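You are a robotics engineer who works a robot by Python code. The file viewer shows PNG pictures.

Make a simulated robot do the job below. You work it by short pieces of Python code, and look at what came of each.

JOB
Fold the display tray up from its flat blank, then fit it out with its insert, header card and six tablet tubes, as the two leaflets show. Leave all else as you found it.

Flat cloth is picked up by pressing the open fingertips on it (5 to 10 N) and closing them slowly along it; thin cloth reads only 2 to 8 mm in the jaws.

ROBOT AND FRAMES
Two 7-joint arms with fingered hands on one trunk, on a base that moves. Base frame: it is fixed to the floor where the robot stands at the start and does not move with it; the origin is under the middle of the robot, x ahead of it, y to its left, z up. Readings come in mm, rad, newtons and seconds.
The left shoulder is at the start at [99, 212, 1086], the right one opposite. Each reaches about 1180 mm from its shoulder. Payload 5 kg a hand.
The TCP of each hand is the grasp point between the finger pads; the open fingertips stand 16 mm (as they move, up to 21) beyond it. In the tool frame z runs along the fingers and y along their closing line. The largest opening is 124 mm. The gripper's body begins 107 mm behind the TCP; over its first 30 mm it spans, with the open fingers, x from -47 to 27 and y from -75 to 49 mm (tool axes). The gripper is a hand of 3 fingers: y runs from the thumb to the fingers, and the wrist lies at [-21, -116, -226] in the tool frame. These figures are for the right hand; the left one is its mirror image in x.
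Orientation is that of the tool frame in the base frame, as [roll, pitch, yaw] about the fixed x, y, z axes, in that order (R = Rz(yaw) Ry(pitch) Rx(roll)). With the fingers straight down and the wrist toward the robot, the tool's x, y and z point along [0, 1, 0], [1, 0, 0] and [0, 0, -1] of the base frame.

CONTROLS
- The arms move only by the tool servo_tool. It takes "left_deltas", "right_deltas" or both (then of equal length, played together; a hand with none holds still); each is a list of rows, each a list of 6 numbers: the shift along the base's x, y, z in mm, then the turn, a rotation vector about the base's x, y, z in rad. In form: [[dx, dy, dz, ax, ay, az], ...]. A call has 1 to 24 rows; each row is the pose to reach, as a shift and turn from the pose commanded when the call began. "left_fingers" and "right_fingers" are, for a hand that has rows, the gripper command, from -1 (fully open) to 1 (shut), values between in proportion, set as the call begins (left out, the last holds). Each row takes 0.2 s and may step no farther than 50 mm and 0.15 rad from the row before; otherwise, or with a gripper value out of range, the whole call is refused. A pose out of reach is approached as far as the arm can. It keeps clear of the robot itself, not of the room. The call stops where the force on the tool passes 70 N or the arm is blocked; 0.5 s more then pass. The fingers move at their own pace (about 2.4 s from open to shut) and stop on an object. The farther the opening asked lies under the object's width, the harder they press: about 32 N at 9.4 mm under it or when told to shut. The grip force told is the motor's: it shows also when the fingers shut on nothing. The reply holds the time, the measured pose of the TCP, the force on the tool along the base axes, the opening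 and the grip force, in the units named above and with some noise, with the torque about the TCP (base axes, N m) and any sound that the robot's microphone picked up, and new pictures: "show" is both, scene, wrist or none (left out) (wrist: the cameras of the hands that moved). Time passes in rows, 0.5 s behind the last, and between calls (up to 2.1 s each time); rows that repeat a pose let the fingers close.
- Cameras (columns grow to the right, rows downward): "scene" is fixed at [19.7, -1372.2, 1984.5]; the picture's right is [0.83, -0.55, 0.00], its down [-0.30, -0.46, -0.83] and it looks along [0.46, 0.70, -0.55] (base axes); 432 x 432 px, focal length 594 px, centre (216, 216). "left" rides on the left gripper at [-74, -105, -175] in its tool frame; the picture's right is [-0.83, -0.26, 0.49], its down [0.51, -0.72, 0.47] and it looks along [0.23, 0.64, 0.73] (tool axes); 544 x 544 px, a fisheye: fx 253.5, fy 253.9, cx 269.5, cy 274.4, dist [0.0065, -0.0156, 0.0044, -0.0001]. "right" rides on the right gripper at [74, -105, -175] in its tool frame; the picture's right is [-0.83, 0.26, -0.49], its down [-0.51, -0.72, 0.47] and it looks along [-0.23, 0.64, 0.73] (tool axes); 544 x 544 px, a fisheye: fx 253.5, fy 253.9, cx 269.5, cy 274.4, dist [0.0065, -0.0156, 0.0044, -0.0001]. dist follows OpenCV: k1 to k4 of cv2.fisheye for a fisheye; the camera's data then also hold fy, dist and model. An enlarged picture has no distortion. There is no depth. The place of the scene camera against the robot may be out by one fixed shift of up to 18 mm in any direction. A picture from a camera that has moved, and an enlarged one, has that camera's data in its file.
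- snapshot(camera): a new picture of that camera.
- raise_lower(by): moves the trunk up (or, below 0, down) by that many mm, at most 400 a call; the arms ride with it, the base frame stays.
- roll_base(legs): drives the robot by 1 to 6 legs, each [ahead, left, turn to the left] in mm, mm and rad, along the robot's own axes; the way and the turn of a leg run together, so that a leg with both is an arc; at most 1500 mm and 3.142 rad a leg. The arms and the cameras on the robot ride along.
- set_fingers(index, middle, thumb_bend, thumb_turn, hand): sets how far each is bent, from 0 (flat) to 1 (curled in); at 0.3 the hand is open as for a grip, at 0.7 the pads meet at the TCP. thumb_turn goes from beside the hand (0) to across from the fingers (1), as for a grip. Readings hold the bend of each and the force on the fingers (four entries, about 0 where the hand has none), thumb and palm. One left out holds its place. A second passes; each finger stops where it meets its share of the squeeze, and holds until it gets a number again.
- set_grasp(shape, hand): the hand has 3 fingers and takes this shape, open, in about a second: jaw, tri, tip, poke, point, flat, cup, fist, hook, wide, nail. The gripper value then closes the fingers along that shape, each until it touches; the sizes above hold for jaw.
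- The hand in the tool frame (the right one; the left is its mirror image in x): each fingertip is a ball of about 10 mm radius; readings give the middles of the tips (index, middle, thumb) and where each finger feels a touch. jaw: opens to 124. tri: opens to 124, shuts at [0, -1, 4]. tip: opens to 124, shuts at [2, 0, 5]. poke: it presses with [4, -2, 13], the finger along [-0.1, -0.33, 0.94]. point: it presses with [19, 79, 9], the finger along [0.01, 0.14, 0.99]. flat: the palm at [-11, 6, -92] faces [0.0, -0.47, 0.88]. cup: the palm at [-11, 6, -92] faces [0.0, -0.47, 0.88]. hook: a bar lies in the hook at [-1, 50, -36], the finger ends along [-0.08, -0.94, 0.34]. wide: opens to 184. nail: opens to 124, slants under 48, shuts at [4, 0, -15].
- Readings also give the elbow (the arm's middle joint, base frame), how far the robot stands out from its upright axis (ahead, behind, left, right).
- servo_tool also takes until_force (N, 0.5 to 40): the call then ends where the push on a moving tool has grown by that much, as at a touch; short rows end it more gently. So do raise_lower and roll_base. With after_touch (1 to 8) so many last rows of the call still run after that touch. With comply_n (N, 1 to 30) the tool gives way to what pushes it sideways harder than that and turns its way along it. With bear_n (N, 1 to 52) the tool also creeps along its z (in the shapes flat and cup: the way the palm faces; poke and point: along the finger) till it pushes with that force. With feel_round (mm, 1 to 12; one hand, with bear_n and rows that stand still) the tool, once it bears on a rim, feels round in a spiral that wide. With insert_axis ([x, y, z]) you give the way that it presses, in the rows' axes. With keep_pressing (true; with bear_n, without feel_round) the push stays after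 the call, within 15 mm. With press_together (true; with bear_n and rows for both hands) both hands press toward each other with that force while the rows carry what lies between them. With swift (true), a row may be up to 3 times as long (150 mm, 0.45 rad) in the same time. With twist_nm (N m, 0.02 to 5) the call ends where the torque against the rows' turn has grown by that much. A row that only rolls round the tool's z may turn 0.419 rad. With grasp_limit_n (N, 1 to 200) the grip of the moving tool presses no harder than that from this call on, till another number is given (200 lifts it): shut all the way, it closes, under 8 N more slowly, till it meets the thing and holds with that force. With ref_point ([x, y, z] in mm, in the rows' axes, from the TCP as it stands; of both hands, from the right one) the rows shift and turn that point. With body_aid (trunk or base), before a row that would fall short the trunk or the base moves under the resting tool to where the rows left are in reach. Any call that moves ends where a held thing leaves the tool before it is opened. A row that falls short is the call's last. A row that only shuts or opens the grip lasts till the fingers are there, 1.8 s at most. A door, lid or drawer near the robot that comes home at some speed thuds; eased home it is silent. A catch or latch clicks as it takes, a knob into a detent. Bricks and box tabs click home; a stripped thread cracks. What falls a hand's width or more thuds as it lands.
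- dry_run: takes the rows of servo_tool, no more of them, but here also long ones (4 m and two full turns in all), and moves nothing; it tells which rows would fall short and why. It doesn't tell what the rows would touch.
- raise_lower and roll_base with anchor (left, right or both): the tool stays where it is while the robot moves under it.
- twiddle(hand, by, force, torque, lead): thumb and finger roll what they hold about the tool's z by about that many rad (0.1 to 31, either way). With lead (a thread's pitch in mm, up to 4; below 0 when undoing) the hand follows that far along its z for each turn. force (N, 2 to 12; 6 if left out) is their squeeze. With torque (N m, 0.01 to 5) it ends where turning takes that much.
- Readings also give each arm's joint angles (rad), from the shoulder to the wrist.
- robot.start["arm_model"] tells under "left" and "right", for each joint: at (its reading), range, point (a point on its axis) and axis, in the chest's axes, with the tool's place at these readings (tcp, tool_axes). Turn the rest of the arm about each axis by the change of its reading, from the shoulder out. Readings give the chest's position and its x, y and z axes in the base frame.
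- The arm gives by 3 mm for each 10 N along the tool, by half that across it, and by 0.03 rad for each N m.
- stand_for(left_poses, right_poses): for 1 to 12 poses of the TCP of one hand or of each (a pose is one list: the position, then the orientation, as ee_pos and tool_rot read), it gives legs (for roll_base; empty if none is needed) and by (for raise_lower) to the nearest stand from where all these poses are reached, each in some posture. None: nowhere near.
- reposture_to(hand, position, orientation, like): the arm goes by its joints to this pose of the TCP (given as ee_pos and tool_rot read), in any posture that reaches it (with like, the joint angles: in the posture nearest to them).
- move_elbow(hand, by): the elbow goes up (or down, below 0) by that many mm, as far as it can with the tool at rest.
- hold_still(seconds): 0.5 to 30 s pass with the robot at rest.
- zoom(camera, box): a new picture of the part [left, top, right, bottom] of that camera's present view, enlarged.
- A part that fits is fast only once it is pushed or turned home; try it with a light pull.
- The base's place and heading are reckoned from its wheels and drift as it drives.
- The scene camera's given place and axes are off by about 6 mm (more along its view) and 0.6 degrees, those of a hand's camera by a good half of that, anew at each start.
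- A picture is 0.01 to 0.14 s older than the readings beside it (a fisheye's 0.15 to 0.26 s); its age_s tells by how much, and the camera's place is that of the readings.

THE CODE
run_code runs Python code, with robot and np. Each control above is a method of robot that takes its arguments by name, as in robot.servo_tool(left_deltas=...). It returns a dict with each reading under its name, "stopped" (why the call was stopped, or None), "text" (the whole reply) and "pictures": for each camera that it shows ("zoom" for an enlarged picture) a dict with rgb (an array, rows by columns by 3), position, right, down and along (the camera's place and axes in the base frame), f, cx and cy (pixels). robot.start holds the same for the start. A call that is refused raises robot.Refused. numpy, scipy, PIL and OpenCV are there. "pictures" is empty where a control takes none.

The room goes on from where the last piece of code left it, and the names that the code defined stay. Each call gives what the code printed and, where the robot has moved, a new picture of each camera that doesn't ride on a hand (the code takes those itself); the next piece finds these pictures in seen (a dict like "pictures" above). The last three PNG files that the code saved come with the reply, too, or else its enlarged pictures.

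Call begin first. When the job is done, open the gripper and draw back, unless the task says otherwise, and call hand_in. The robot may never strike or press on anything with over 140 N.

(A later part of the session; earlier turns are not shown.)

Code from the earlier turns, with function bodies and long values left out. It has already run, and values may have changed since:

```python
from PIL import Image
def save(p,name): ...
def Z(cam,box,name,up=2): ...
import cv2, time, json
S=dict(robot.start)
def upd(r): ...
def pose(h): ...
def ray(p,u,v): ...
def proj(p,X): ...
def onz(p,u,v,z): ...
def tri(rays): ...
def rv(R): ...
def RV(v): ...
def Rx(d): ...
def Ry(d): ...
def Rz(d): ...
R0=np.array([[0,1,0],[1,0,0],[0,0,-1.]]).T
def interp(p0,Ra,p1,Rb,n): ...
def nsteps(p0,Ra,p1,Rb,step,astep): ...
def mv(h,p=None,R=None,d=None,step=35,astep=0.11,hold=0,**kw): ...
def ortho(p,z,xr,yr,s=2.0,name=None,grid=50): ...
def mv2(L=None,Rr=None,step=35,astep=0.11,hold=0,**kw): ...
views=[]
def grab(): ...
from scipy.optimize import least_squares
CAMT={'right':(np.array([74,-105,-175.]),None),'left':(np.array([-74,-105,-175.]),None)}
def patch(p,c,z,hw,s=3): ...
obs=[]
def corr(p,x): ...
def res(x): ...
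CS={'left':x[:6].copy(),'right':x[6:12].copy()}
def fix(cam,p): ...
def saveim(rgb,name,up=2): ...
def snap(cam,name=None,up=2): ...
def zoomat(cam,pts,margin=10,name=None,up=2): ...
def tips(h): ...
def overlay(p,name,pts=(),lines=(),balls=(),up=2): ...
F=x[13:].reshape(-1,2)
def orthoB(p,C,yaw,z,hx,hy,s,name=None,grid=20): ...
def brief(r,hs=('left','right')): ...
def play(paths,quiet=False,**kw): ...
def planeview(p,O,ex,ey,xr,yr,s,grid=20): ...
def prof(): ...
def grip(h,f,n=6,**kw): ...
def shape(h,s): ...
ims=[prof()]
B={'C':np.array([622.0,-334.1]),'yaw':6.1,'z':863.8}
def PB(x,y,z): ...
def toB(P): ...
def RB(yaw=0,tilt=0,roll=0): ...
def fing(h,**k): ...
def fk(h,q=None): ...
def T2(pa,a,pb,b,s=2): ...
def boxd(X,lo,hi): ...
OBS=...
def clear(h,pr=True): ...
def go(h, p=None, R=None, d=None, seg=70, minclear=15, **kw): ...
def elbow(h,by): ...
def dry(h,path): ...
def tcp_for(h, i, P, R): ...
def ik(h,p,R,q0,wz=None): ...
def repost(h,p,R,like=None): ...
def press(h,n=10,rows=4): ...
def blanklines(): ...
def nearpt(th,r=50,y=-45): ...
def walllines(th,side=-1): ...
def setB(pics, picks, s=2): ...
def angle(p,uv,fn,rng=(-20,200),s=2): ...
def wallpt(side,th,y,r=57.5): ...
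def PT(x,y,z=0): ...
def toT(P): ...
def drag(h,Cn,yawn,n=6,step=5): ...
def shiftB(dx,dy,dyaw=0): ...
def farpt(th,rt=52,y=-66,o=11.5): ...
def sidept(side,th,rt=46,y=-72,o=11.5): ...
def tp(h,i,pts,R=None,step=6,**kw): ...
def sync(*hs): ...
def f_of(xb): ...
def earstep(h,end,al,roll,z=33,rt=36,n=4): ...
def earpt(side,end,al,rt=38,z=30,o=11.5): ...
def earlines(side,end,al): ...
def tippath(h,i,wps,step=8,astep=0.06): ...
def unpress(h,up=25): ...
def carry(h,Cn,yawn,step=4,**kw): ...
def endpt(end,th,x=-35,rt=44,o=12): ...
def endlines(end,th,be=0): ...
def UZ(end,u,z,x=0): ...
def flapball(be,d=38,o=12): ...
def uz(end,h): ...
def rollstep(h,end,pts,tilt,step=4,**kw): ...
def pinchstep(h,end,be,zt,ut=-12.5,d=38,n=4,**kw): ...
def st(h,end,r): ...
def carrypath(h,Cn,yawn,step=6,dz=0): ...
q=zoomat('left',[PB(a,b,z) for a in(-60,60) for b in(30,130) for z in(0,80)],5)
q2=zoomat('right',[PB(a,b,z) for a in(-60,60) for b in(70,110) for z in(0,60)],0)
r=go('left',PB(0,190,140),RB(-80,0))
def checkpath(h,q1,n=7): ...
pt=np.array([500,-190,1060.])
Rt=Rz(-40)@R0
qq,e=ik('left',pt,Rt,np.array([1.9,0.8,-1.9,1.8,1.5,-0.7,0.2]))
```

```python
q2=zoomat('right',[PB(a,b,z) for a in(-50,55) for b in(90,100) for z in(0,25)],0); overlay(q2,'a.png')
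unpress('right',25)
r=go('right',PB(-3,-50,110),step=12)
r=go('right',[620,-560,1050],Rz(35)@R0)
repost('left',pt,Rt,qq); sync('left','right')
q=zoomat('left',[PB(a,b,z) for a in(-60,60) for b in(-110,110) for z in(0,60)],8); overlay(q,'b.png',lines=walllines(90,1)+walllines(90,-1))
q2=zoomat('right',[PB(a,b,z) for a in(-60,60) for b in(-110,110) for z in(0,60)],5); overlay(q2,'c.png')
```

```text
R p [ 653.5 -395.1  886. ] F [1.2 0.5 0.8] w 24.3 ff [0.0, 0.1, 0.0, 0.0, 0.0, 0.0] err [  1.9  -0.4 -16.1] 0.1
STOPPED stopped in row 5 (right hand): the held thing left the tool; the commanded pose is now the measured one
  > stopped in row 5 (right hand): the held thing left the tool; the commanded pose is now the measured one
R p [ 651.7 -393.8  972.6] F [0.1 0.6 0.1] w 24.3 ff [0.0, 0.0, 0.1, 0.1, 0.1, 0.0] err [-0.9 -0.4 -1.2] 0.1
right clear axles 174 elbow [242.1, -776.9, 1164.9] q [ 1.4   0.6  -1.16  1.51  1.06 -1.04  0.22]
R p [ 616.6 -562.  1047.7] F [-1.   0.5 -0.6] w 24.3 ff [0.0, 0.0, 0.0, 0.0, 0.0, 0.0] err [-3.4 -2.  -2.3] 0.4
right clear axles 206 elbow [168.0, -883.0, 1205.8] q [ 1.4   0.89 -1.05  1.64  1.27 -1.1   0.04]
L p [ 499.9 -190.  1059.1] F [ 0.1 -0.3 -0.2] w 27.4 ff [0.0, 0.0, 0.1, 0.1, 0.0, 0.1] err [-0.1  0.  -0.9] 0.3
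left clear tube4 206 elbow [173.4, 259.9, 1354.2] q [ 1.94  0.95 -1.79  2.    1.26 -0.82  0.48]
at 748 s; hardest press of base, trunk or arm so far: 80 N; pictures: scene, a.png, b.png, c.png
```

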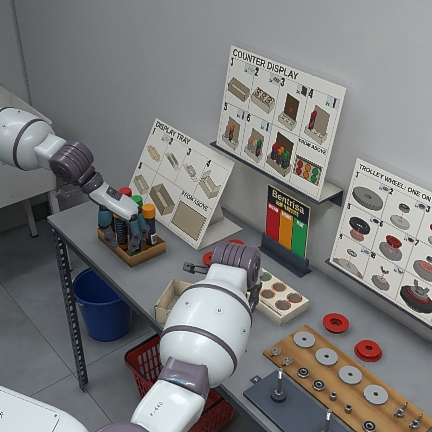

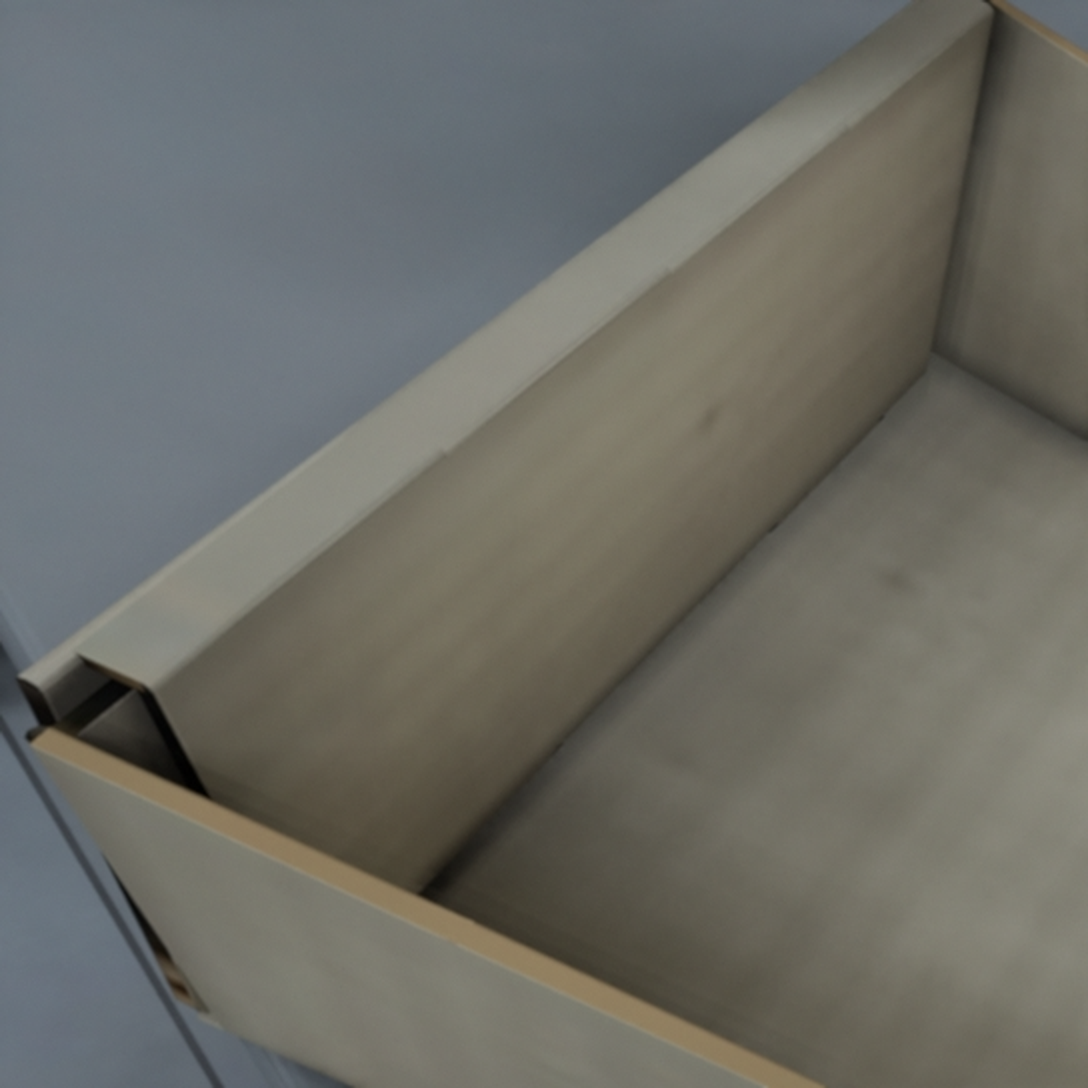

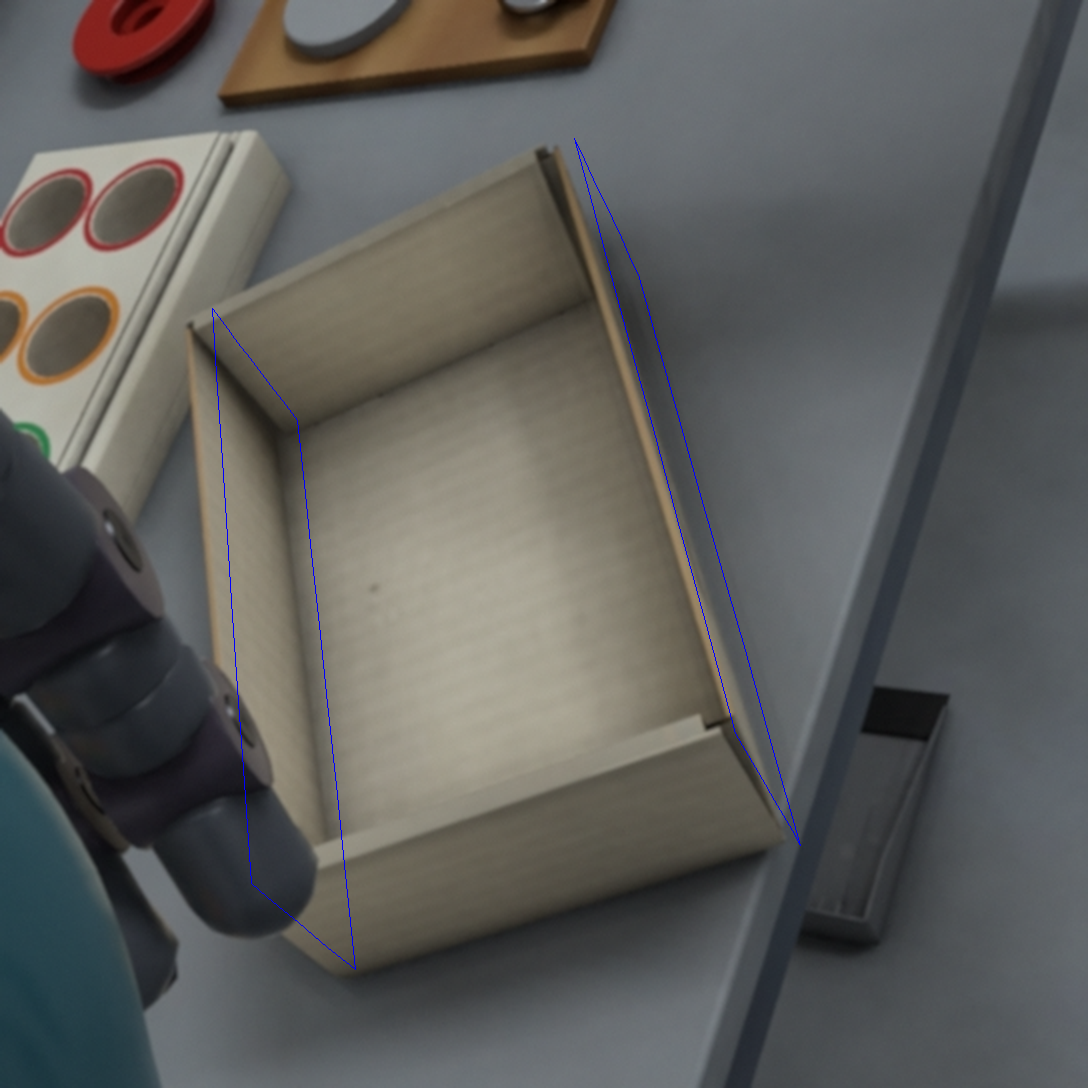

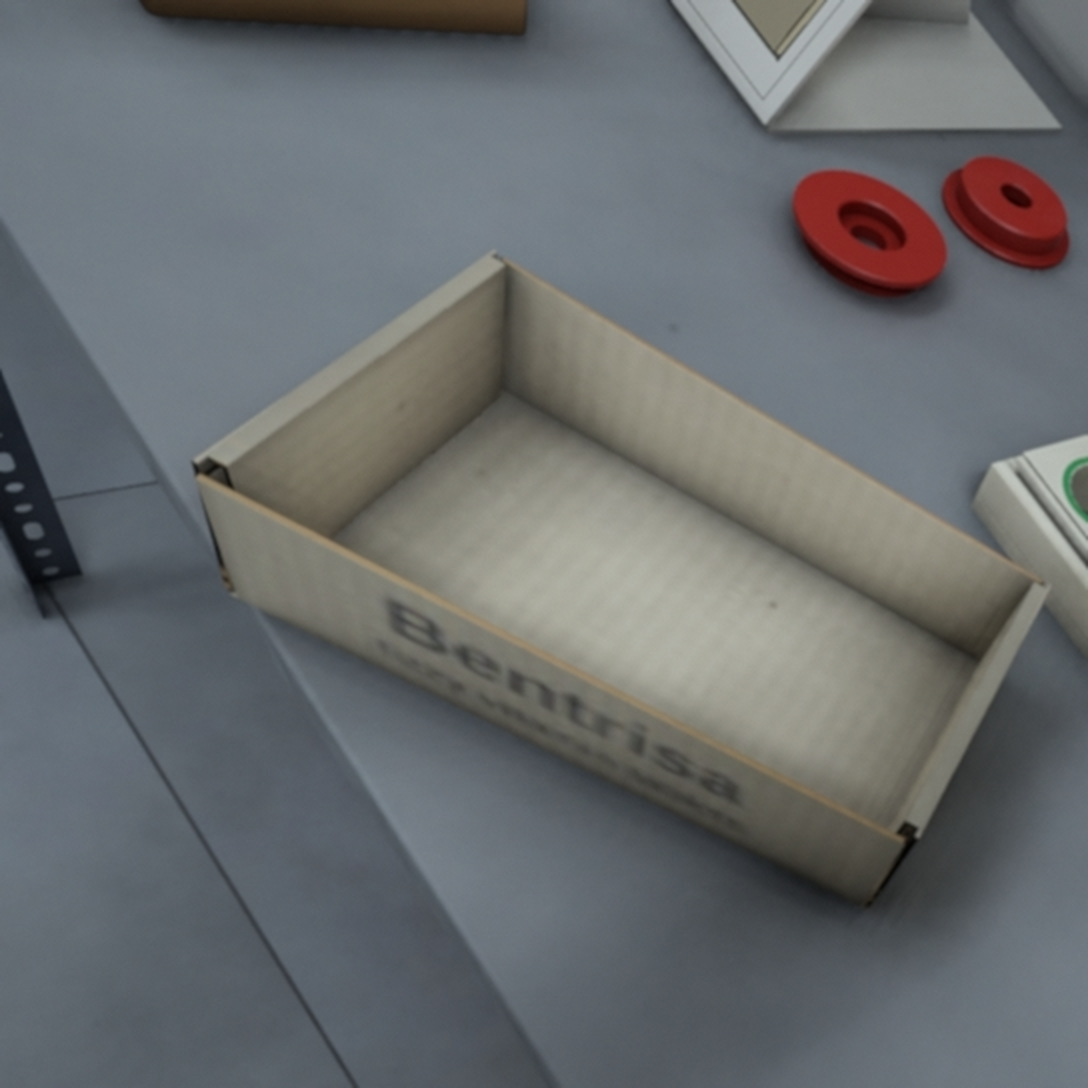

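```python
r=upd(robot.roll_base(legs=[[170,0,0]])); CMD={h:pose(h) for h in('left','right')}; TGT={}
brief(r); print(S['robot x, y, heading'],S['chest position']); clear('left');clear('right')
r=mv2(([690,-200,1060],Rz(-25)@R0),([760,-540,1040],Rz(25)@R0)); sync('left','right')
pl=snap('left','a.png'); pr=snap('right','b.png')
```

```text
L p [ 667.9 -192.  1059.8] F [-0.7  0.1 -0.1] w 27.4 ff [0.1, 0.0, 0.0, 0.0, 0.0, 0.0] err [0. 0. 0.] 0.0
R p [ 786.2 -563.5 1050.4] F [ 0.1  0.  -0.1] w 24.3 ff [0.0, 0.0, 0.0, 0.1, 0.0, 0.1] err [0. 0. 0.] 0.0
[-5.2, -320.4, -0.004] [15.2, -319.8, 1340.7]
left clear tube4 159 elbow [345.2, 258.8, 1353.8] q [ 1.94  0.95 -1.79  2.    1.27 -0.82  0.48]
right clear shelf 176 elbow [335.7, -884.9, 1215.9] q [ 1.42  0.89 -1.07  1.64  1.28 -1.09  0.05]
L p [ 689.2 -199.5 1060.5] F [-0.4  0.3 -0.1] w 27.4 ff [0.1, 0.1, 0.0, 0.0, 0.0, 0.1] err [-0.8  0.5  0.5] 0.1
R p [ 760.  -537.1 1038.4] F [ 0.1  0.  -0.2] w 24.3 ff [0.1, 0.0, 0.0, 0.0, 0.0, 0.0] err [ 0.   2.9 -1.6] 0.3
at 752 s; hardest press of base, trunk or arm so far: 80 N; pictures: scene, a.png, b.png
```

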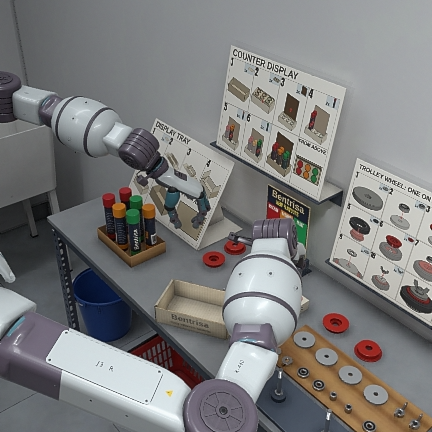

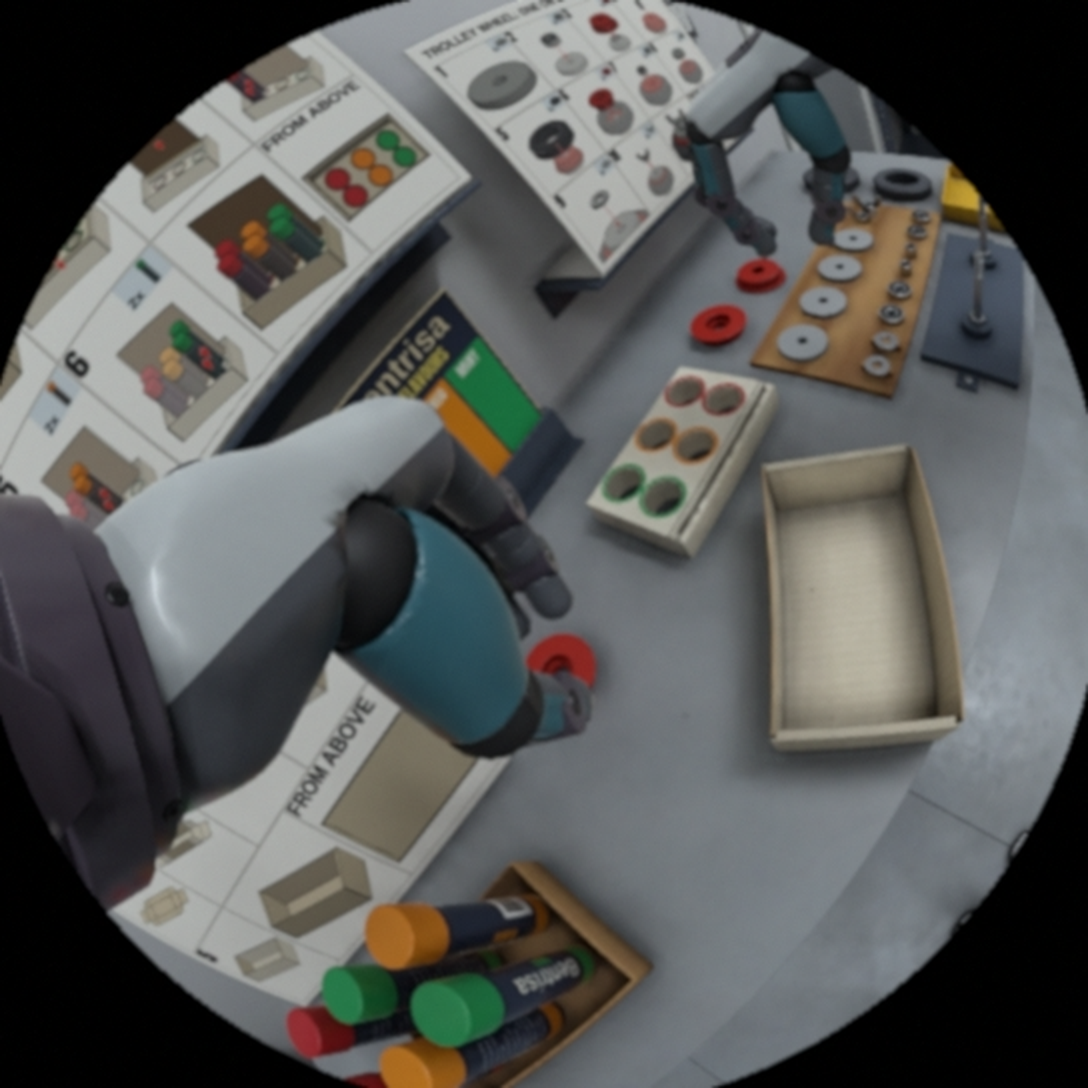

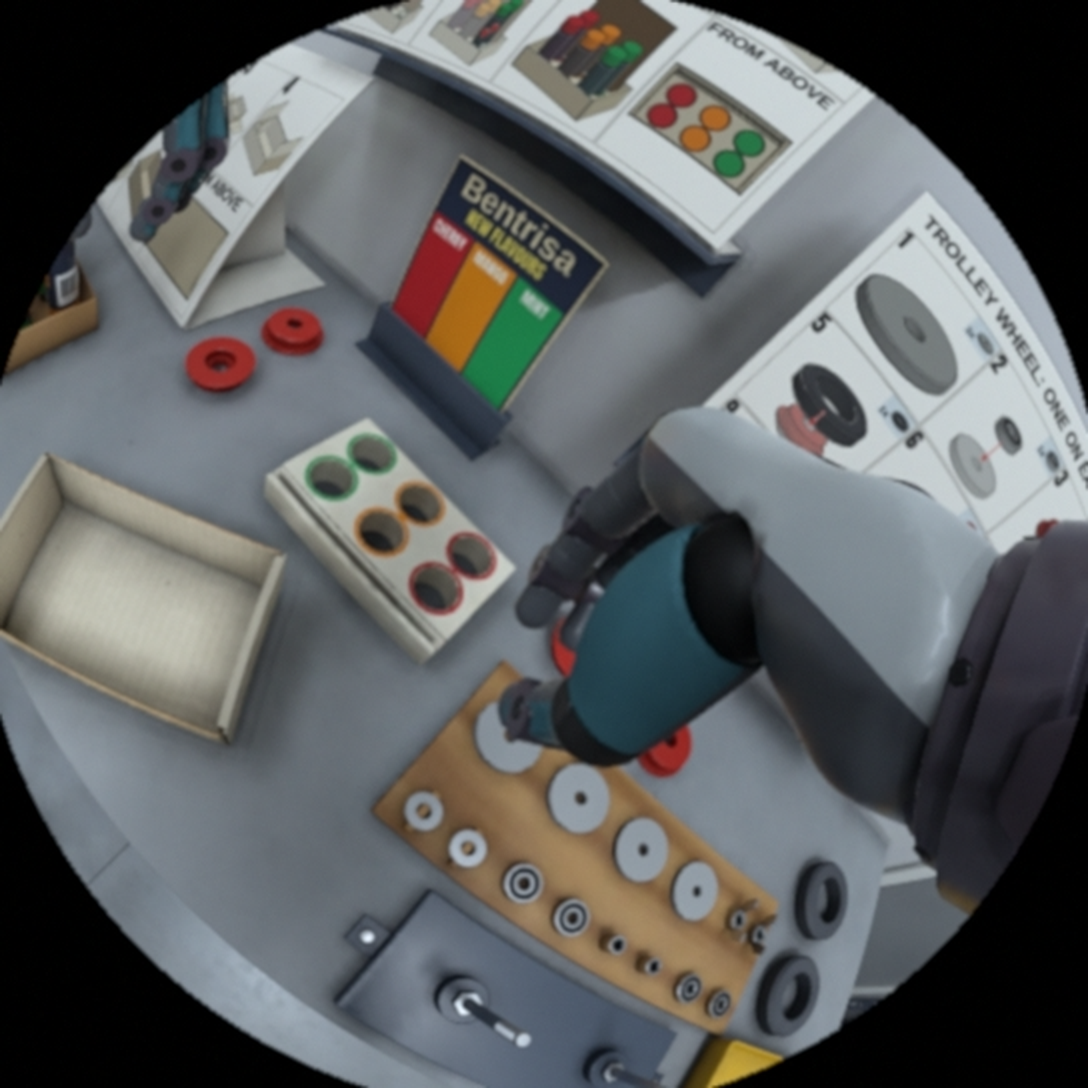

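```python
INS={'C':np.array([835.,-399.]),'yaw':6.3,'z':894.}
def PI(x,y,z=0): return Rz(INS['yaw'])@np.array([x,y,z],float)+[INS['C'][0],INS['C'][1],INS['z']]
cal=[]
def rawzoom(h,pts,margin=6):
    p=snap(h); uv=proj(p,pts); lo=uv.min(0)-margin; hi=uv.max(0)+margin
    c=(lo+hi)/2; hw=min((hi-lo).max()/2,272); c=np.clip(c,hw,544-hw)
    return robot.zoom(camera=h,box=[int(c[0]-hw),int(c[1]-hw),int(c[0]+hw),int(c[1]+hw)])['pictures']['zoom']
ipts=[PI(a,b) for a in(-58,58) for b in(-95,95)]
def grabI(hs):
    sync(*hs)
    for h in hs: cal.append((h,rawzoom(h,ipts)))
grabI(['left','right'])
r=go('left',[560,-120,1120],Rz(-25)@R0)
for p_,R_ in [([830,-500,990],R0),([850,-470,1000],Rz(45)@R0),([860,-420,1010],Rz(90)@R0),([760,-440,1000],Rz(10)@Ry(-15)@R0)]:
    r=go('right',p_,R_); grabI(['right'])
r=go('right',[600,-620,1120],Rz(25)@R0)
for p_,R_ in [([780,-300,1040],Rz(-10)@R0),([830,-330,1020],Rz(-45)@R0),([830,-400,1030],Rz(-80)@R0),([740,-360,1010],Rz(-10)@Ry(-15)@R0)]:
    r=go('left',p_,R_); grabI(['left'])
ims=[orthoB(fix(h,q),INS['C'],INS['yaw'],INS['z'],65,100,2.2) for h,q in cal]
Image.fromarray(np.vstack([np.hstack(ims[i:i+2]) for i in range(0,10,2)])).save('a.png')
```

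```text
L p [ 561.1 -120.9 1119.9] F [ 0.2 -1.   0.5] w 27.4 ff [0.0, 0.0, 0.0, 0.0, 0.0, 0.0] err [ 1.1 -0.9 -0.1] 0.1
left clear tube4 226 elbow [232.4, 325.0, 1361.9] q [ 2.03  1.22 -1.74  2.33  1.16 -1.04  0.81]
R p [ 830.2 -500.1  990.7] F [-0.7  0.4  0.1] w 24.3 ff [0.1, 0.1, 0.1, 0.1, 0.1, 0.0] err [ 0.2 -0.1  0.7] 0.3
right clear shelf 124 elbow [384.4, -818.2, 1170.3] q [ 1.38  0.7  -1.13  1.61  0.74 -1.25  0.85]
R p [ 850.3 -470.5 1000.6] F [-0.5 -0.2  0. ] w 24.3 ff [0.0, 0.0, 0.0, 0.0, 0.0, 0.0] err [ 0.3 -0.5  0.6] 0.3
right clear shelf 71 elbow [407.3, -796.9, 1186.4] q [ 1.44  0.65 -1.11  1.38  1.31 -1.05 -0.18]
right clear shelf 18 elbow [445.3, -738.6, 1194.2] q [ 1.48  0.5  -1.07  1.11  1.61 -1.25 -0.86]
Traceback (most recent call last):
  File "code89", line 16, in <module>
    r=go('right',p_,R_); grabI(['right'])
  File "code18", line 26, in go
    clear(h); raise RuntimeError('go aborted')
              ^^^^^^^^^^^^^^^^^^^^^^^^^^^^^^^^
RuntimeError: go aborted
at 765 s; hardest press of base, trunk or arm so far: 80 N; pictures: scene, 767_zoom.png, 775_zoom.png, 781_zoom.png
```

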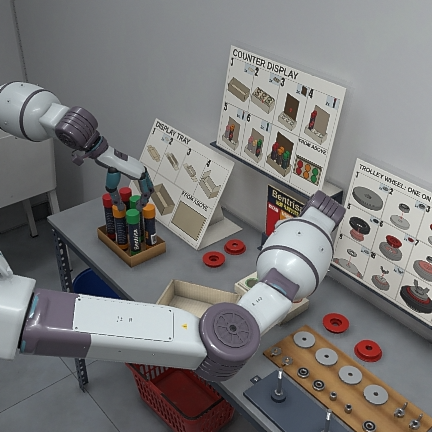

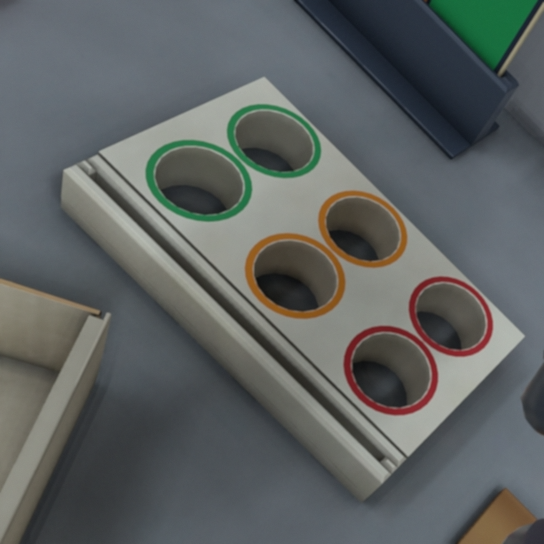

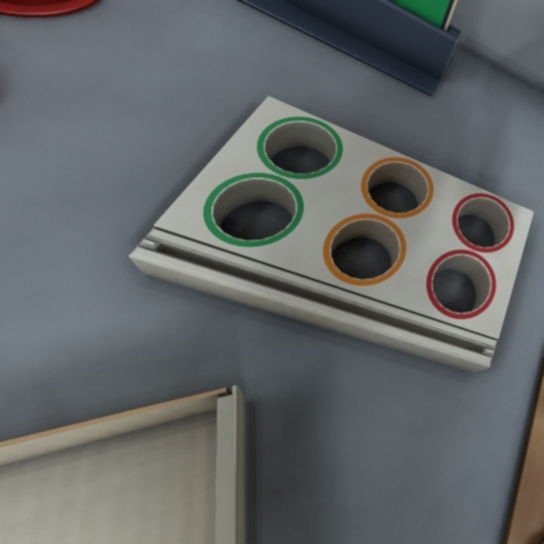

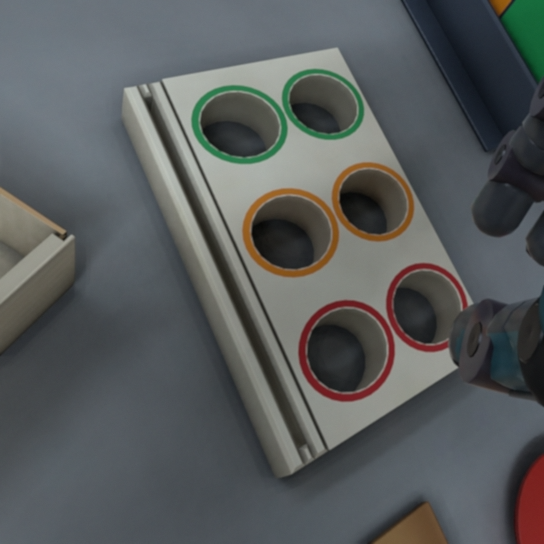

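```python
OBS['shelf']=([925,-435,1130],[1100,20,1500]); OBS['trolley']=([950,-1000,950],[1100,-520,1400])
grabI(['right'])
for p_,R_ in [([810,-400,1010],Rz(90)@R0),([760,-440,1000],Rz(10)@Ry(-15)@R0)]:
    r=go('right',p_,R_); grabI(['right'])
r=go('right',[600,-620,1120],Rz(25)@R0)
for p_,R_ in [([780,-300,1040],Rz(-10)@R0),([800,-330,1020],Rz(-45)@R0),([790,-400,1030],Rz(-80)@R0),([740,-360,1010],Rz(-10)@Ry(-15)@R0)]:
    r=go('left',p_,R_); grabI(['left'])
ims=[orthoB(fix(h,q),INS['C'],INS['yaw'],INS['z'],65,100,1.9) for h,q in cal]; ims+= [ims[0]*0]*(12-len(ims))
Image.fromarray(np.vstack([np.hstack(ims[i:i+3]) for i in range(0,12,3)])).save('a.png'); print([h for h,q in cal])
```

```text
R p [ 810.8 -399.4 1008.9] F [ 0.5 -0.5  0.7] w 24.3 ff [0.0, 0.1, 0.0, 0.0, 0.1, 0.0] err [ 0.8  0.6 -1.1] 0.3
right clear shelf 45 elbow [445.4, -731.4, 1186.4] q [ 1.47  0.48 -1.08  1.18  1.68 -1.35 -1.01]
R p [ 760.3 -440.7 1000.8] F [ 0.5 -0.5  0.1] w 24.3 ff [0.1, 0.1, 0.0, 0.0, 0.1, 0.1] err [ 0.3 -0.7  0.8] 0.4
right clear axles 117 elbow [331.4, -833.7, 1111.7] q [ 1.15  0.74 -0.99  1.93  0.44 -1.16  0.89]
R p [ 601.  -620.  1120.3] F [-0.4  0.   0.1] w 24.5 ff [0.1, 0.0, 0.1, 0.0, 0.0, 0.0] err [1.  0.  0.3] 0.3
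right clear axles 276 elbow [184.8, -983.2, 1256.5] q [ 1.23  1.27 -0.83  2.17  1.25 -1.17  0.41]
L p [ 781.  -299.5 1040. ] F [-0.3 -0.2 -1.1] w 27.4 ff [0.0, 0.0, 0.1, 0.0, 0.0, 0.0] err [1.  0.5 0. ] 0.3
left clear shelf 161 elbow [456.7, 117.8, 1342.0] q [ 1.88  0.57 -1.75  1.71  0.97 -1.08  1.17]
L p [ 799.3 -331.  1019.4] F [-0.4  0.1  0.1] w 27.4 ff [0.0, 0.1, 0.0, 0.0, 0.1, 0.0] err [-0.7 -1.  -0.6] 0.3
left clear shelf 109 elbow [463.6, 109.0, 1324.3] q [ 1.84  0.55 -1.74  1.52  1.4  -0.76  0.28]
L p [ 788.3 -399.8 1030. ] F [-0.3  0.5 -0.6] w 27.4 ff [0.1, 0.0, 0.1, 0.0, 0.0, 0.1] err [-1.7  0.2  0. ] 0.4
left clear shelf 70 elbow [487.9, 39.6, 1285.6] q [ 1.74  0.39 -1.56  1.29  1.84 -0.96 -0.63]
L p [ 740.8 -361.8 1010.1] F [ 0.  -0.2  0. ] w 27.4 ff [0.0, 0.1, 0.0, 0.0, 0.0, 0.1] err [ 0.8 -1.8  0.1] 0.4
left clear tube4 113 elbow [450.9, 111.7, 1247.2] q [ 1.65  0.56 -1.63  1.9   0.45 -1.21  1.41]
['left', 'right', 'right', 'right', 'right', 'right', 'right', 'left', 'left', 'left', 'left']
at 793 s; hardest press of base, trunk or arm so far: 80 N; pictures: scene, a.png
```

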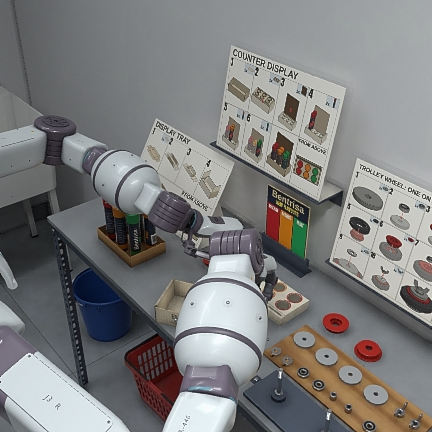

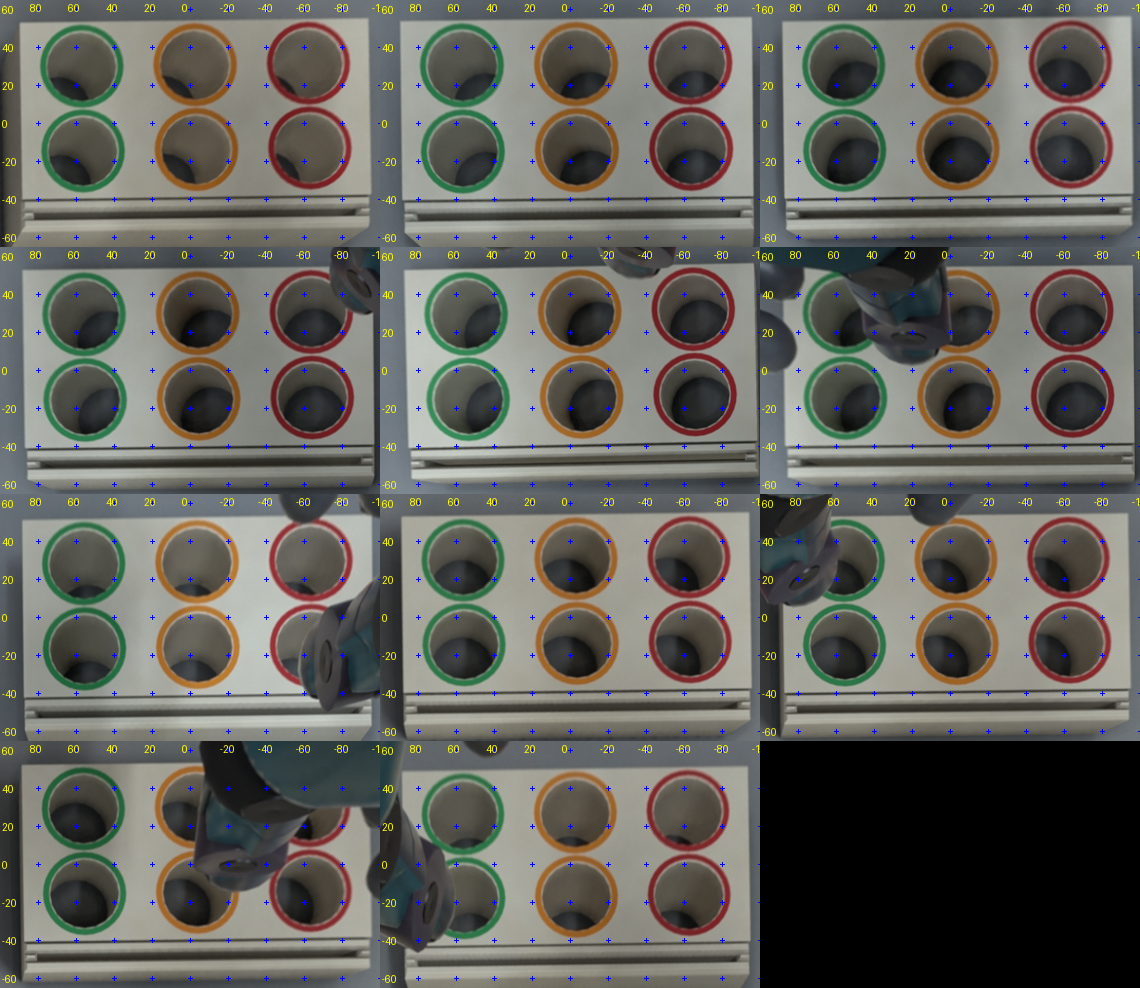

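```python
def rings(p,F,cent,hw=30,s=4):
    # F: frame dict; cent: list of (x,y) guesses in frame; returns pixel of fitted centres
    out=[]
    for cx,cy in cent:
        g=np.arange(-hw,hw,1/s); X,Y=np.meshgrid(g,g,indexing='ij')
        P=np.stack([X.ravel()+cx,Y.ravel()+cy,np.zeros(X.size)],1)@Rz(F['yaw']).T+[F['C'][0],F['C'][1],F['z']]
        uv=proj(p,P).reshape(X.shape+(2,)).astype(np.float32)
        im=cv2.remap(np.asarray(p['rgb']).astype(np.uint8),uv[...,0]-0.5,uv[...,1]-0.5,cv2.INTER_LINEAR).astype(float)
        sat=(im.max(2)-im.min(2))/(im.max(2)+1); m=(sat>0.42)&(im.max(2)>45)&~((im[...,2]>im[...,0]*1.3)&(im[...,2]>im[...,1]*0.95))
        pts=np.stack([X[m],Y[m]],1); c=np.zeros(2)
        if len(pts)<300: out.append(None); continue
        for th in(6,4,2.5,2.2,2.2):
            k=np.abs(np.linalg.norm(pts-c,axis=1)-20.3)<th
            if k.sum()<100: break
            so=least_squares(lambda v:np.linalg.norm(pts[k]-v[:2],axis=1)-v[2],[*c,20.3]); c=so.x[:2]
        ang=np.arctan2(*(pts[k]-c).T); cov=len(np.unique((ang*24/np.pi).astype(int)))/47
        out.append((proj(p,Rz(F['yaw'])@[cx+c[0],cy+c[1],0]+[F['C'][0],F['C'][1],F['z']])[0],cov,so.x[2],c+[cx,cy]) if k.sum()>100 else None)
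    return out
cent=[(a,b) for a in(30,-15) for b in(56,-4,-63)]
obs2=[]
for i,(h,q) in enumerate(cal):
    o=rings(fix(h,q),INS,cent); print(h,[None if t is None else (round(t[1],2),round(t[2],1)) for t in o])
    obs2+=[(i,j,t[0]) for j,t in enumerate(o) if t is not None and t[1]>0.8]
def res2(x):
    cs={'left':x[:6],'right':x[6:12]}; cx,cy,z,yw,a,b=x[12:18]
    M=np.array([(sa*b/2,sb*a,0) for sa in(1,-1) for sb in(1,0,-1)])@Rz(yw).T+[cx,cy,z]
    P=[corr(q,cs[h]) for h,q in cal]
    o2=[(proj(P[i],M[j])[0]-uv)*np.linalg.norm(M[j]-P[i]['position'])/P[i]['f']/0.5 for i,j,uv in obs2]
    zb=x[18]; F=x[19:].reshape(-1,2); P=[corr(p,cs[h]) for h,p,q in views]
    o1=[(proj(P[i],[*F[j],zb])[0]-uv)/1.0 for i,j,uv in obs]
    return np.concatenate([np.ravel(o2),np.ravel(o1),x[:3]/3,x[6:9]/3,x[3:6]/0.006,x[9:12]/0.006,[(zb-863.6)/0.5]])
x0=np.concatenate([CS['left'],CS['right'],[842,-402,894,7,59.5,45],[863.8],F.ravel()])
so=least_squares(res2,x0,loss='soft_l1',x_scale=np.r_[[1,1,1,.003,.003,.003]*2,np.ones(7+F.size)]); y=so.x
print(y[:3],np.degrees(y[3:6]),y[6:9],np.degrees(y[9:12])); print(y[12:19]); r2=res2(y)[:2*len(obs2)]*0.5; print(len(obs2),np.sqrt(np.mean(r2**2)))
```

```text
left [(1.0, np.float64(20.2)), (1.0, np.float64(20.2)), (1.0, np.float64(20.2)), (1.0, np.float64(20.3)), (1.0, np.float64(20.2)), (1.0, np.float64(20.2))]
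right [(1.0, np.float64(20.4)), (1.0, np.float64(20.4)), (1.0, np.float64(20.5)), (1.0, np.float64(20.4)), (1.0, np.float64(20.4)), (1.0, np.float64(20.5))]
right [(1.0, np.float64(20.2)), (1.0, np.float64(20.2)), (1.0, np.float64(20.3)), (1.0, np.float64(20.3)), (1.0, np.float64(20.3)), (1.0, np.float64(20.3))]
right [(1.0, np.float64(20.3)), (1.0, np.float64(20.3)), (0.85, np.float64(20.4)), (1.0, np.float64(20.4)), (1.0, np.float64(20.4)), (1.0, np.float64(20.4))]
right [(1.0, np.float64(20.3)), (1.0, np.float64(20.3)), (1.0, np.float64(20.4)), (1.0, np.float64(20.3)), (1.0, np.float64(20.4)), (1.0, np.float64(20.4))]
right [(0.62, np.float64(20.4)), (0.66, np.float64(20.4)), (1.0, np.float64(20.4)), (1.0, np.float64(20.3)), (1.0, np.float64(20.3)), (1.0, np.float64(20.4))]
right [(1.0, np.float64(20.2)), (1.0, np.float64(20.3)), (0.94, np.float64(20.3)), (1.0, np.float64(20.3)), (1.0, np.float64(20.3)), (0.51, np.float64(20.4))]
left [(1.0, np.float64(20.2)), (1.0, np.float64(20.1)), (1.0, np.float64(20.2)), (1.0, np.float64(20.2)), (1.0, np.float64(20.2)), (1.0, np.float64(20.2))]
left [(0.66, np.float64(20.1)), (0.98, np.float64(20.1)), (1.0, np.float64(20.1)), (1.0, np.float64(20.2)), (1.0, np.float64(20.1)), (1.0, np.float64(20.1))]
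left [(1.0, np.float64(20.2)), (0.53, np.float64(20.1)), (0.34, np.float64(19.9)), (1.0, np.float64(20.3)), (0.74, np.float64(20.2)), (0.98, np.float64(20.1))]
left [(1.0, np.float64(20.0)), (1.0, np.float64(20.0)), (1.0, np.float64(20.0)), (0.68, np.float64(20.0)), (1.0, np.float64(20.1)), (1.0, np.float64(20.1))]
[-4.23  1.08  1.58] [-0.04 -0.18  0.08] [-0.45  0.27  1.14] [ 0.16 -0.12 -0.09]
[ 845.05 -402.25  889.57    6.98   59.99   44.95  861.93]
58 0.4867159056090886
at 793 s; hardest press of base, trunk or arm so far: 80 N; pictures: none, as the robot has not moved
```

```python
CS={'left':y[:6].copy(),'right':y[6:12].copy()}
INS={'C':y[12:14].copy(),'yaw':y[15],'z':889.8}; B['z']=862.0
orthoB(fix('right',cal[4][1]),INS['C'],INS['yaw'],INS['z'],75,100,5.4,'a.png',grid=10);
orthoB(fix('right',cal[2][1]),INS['C'],INS['yaw'],INS['z'],75,100,5.4,'b.png',grid=10);
q=zoomat('left',[PB(a,b,z) for a in(-60,60) for b in(-110,110) for z in(0,60)],8,'c.png')
```

```text
at 793 s; hardest press of base, trunk or arm so far: 80 N; pictures: a.png, b.png, c.png
```

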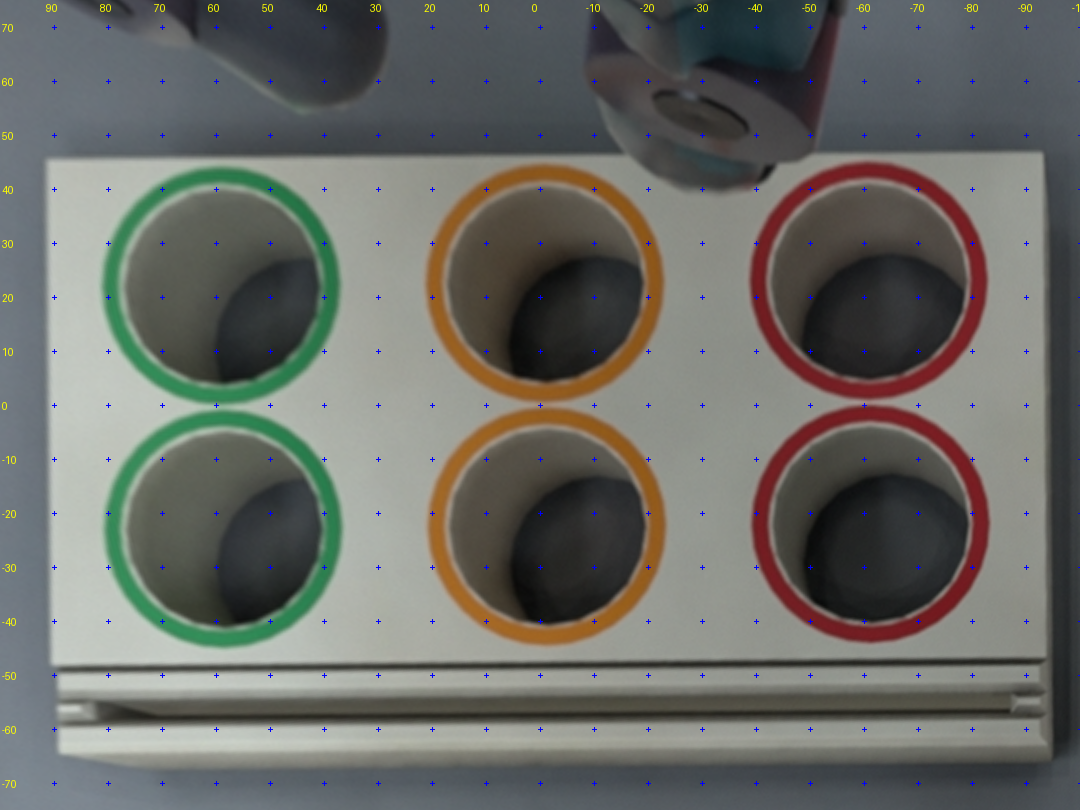

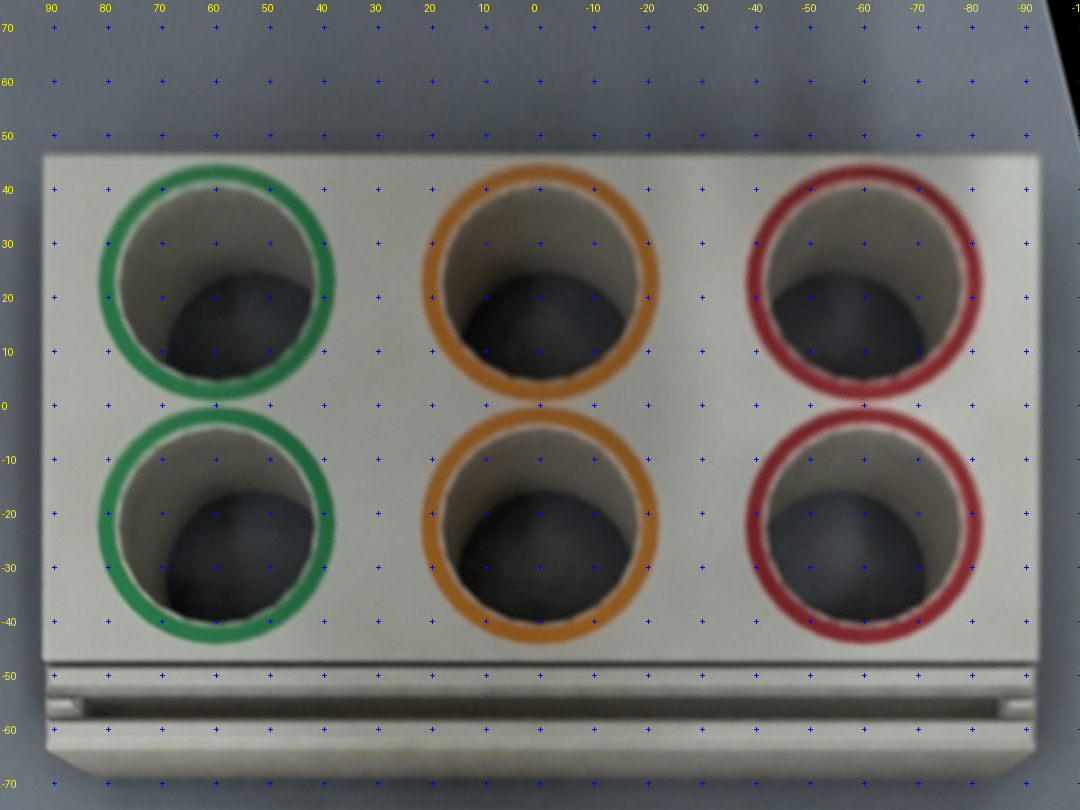

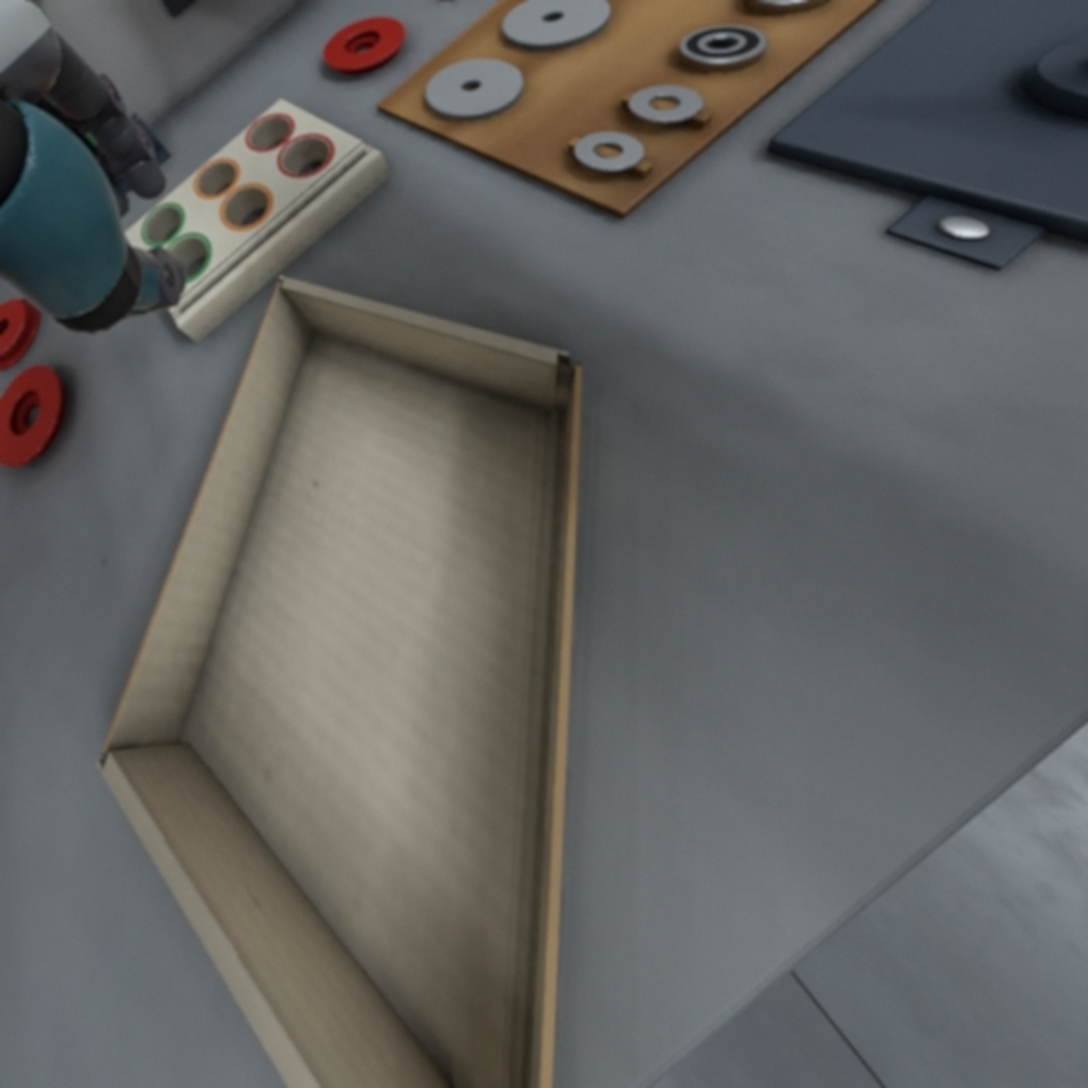

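```python
setB([q],[(0,(279,282),(59.5,-99.5,58.5)),(0,(579,367),(-62,-99.5,58.5)),(0,(105,752),(59.5,99.5,58.5))])
r=go('left',[520,-150,1080],Rz(-30)@R0)
r=go('right',UZ(-1,2,110,-2),RB(90,0),right_fingers=0.45); sync('right')
q2=zoomat('right',[PB(a,b,z) for a in(-60,60) for b in(-110,110) for z in(0,60)],5); overlay(q2,'a.png',lines=walllines(90,1)+walllines(90,-1))
```

```text
B {'C': array([ 628.87, -350.82]), 'yaw': np.float64(36.80335675343666), 'z': 862.0} res [ 0. -4.  3. -4. -8.  2.]
L p [ 521.2 -148.6 1079.4] F [-0.2  1.  -0.2] w 27.4 ff [0.0, 0.0, 0.0, 0.0, 0.0, 0.1] err [ 1.2  1.4 -0.6] 0.3
left clear tube4 210 elbow [237.7, 325.3, 1332.9] q [ 1.85  1.22 -1.64  2.41  1.06 -1.03  0.8 ]
R p [ 687.2 -428.9  971. ] F [ 0.2  0.7 -0.7] w 33.2 ff [0.0, 0.0, 0.0, 0.2, 0.1, 0.0] err [ 0.6  2.4 -1. ] 0.5
right clear axles 106 elbow [411.7, -758.7, 1152.7] q [ 1.36  0.56 -1.06  1.38  1.77 -1.66 -1.46]
at 807 s; hardest press of base, trunk or arm so far: 80 N; pictures: scene, a.png
```

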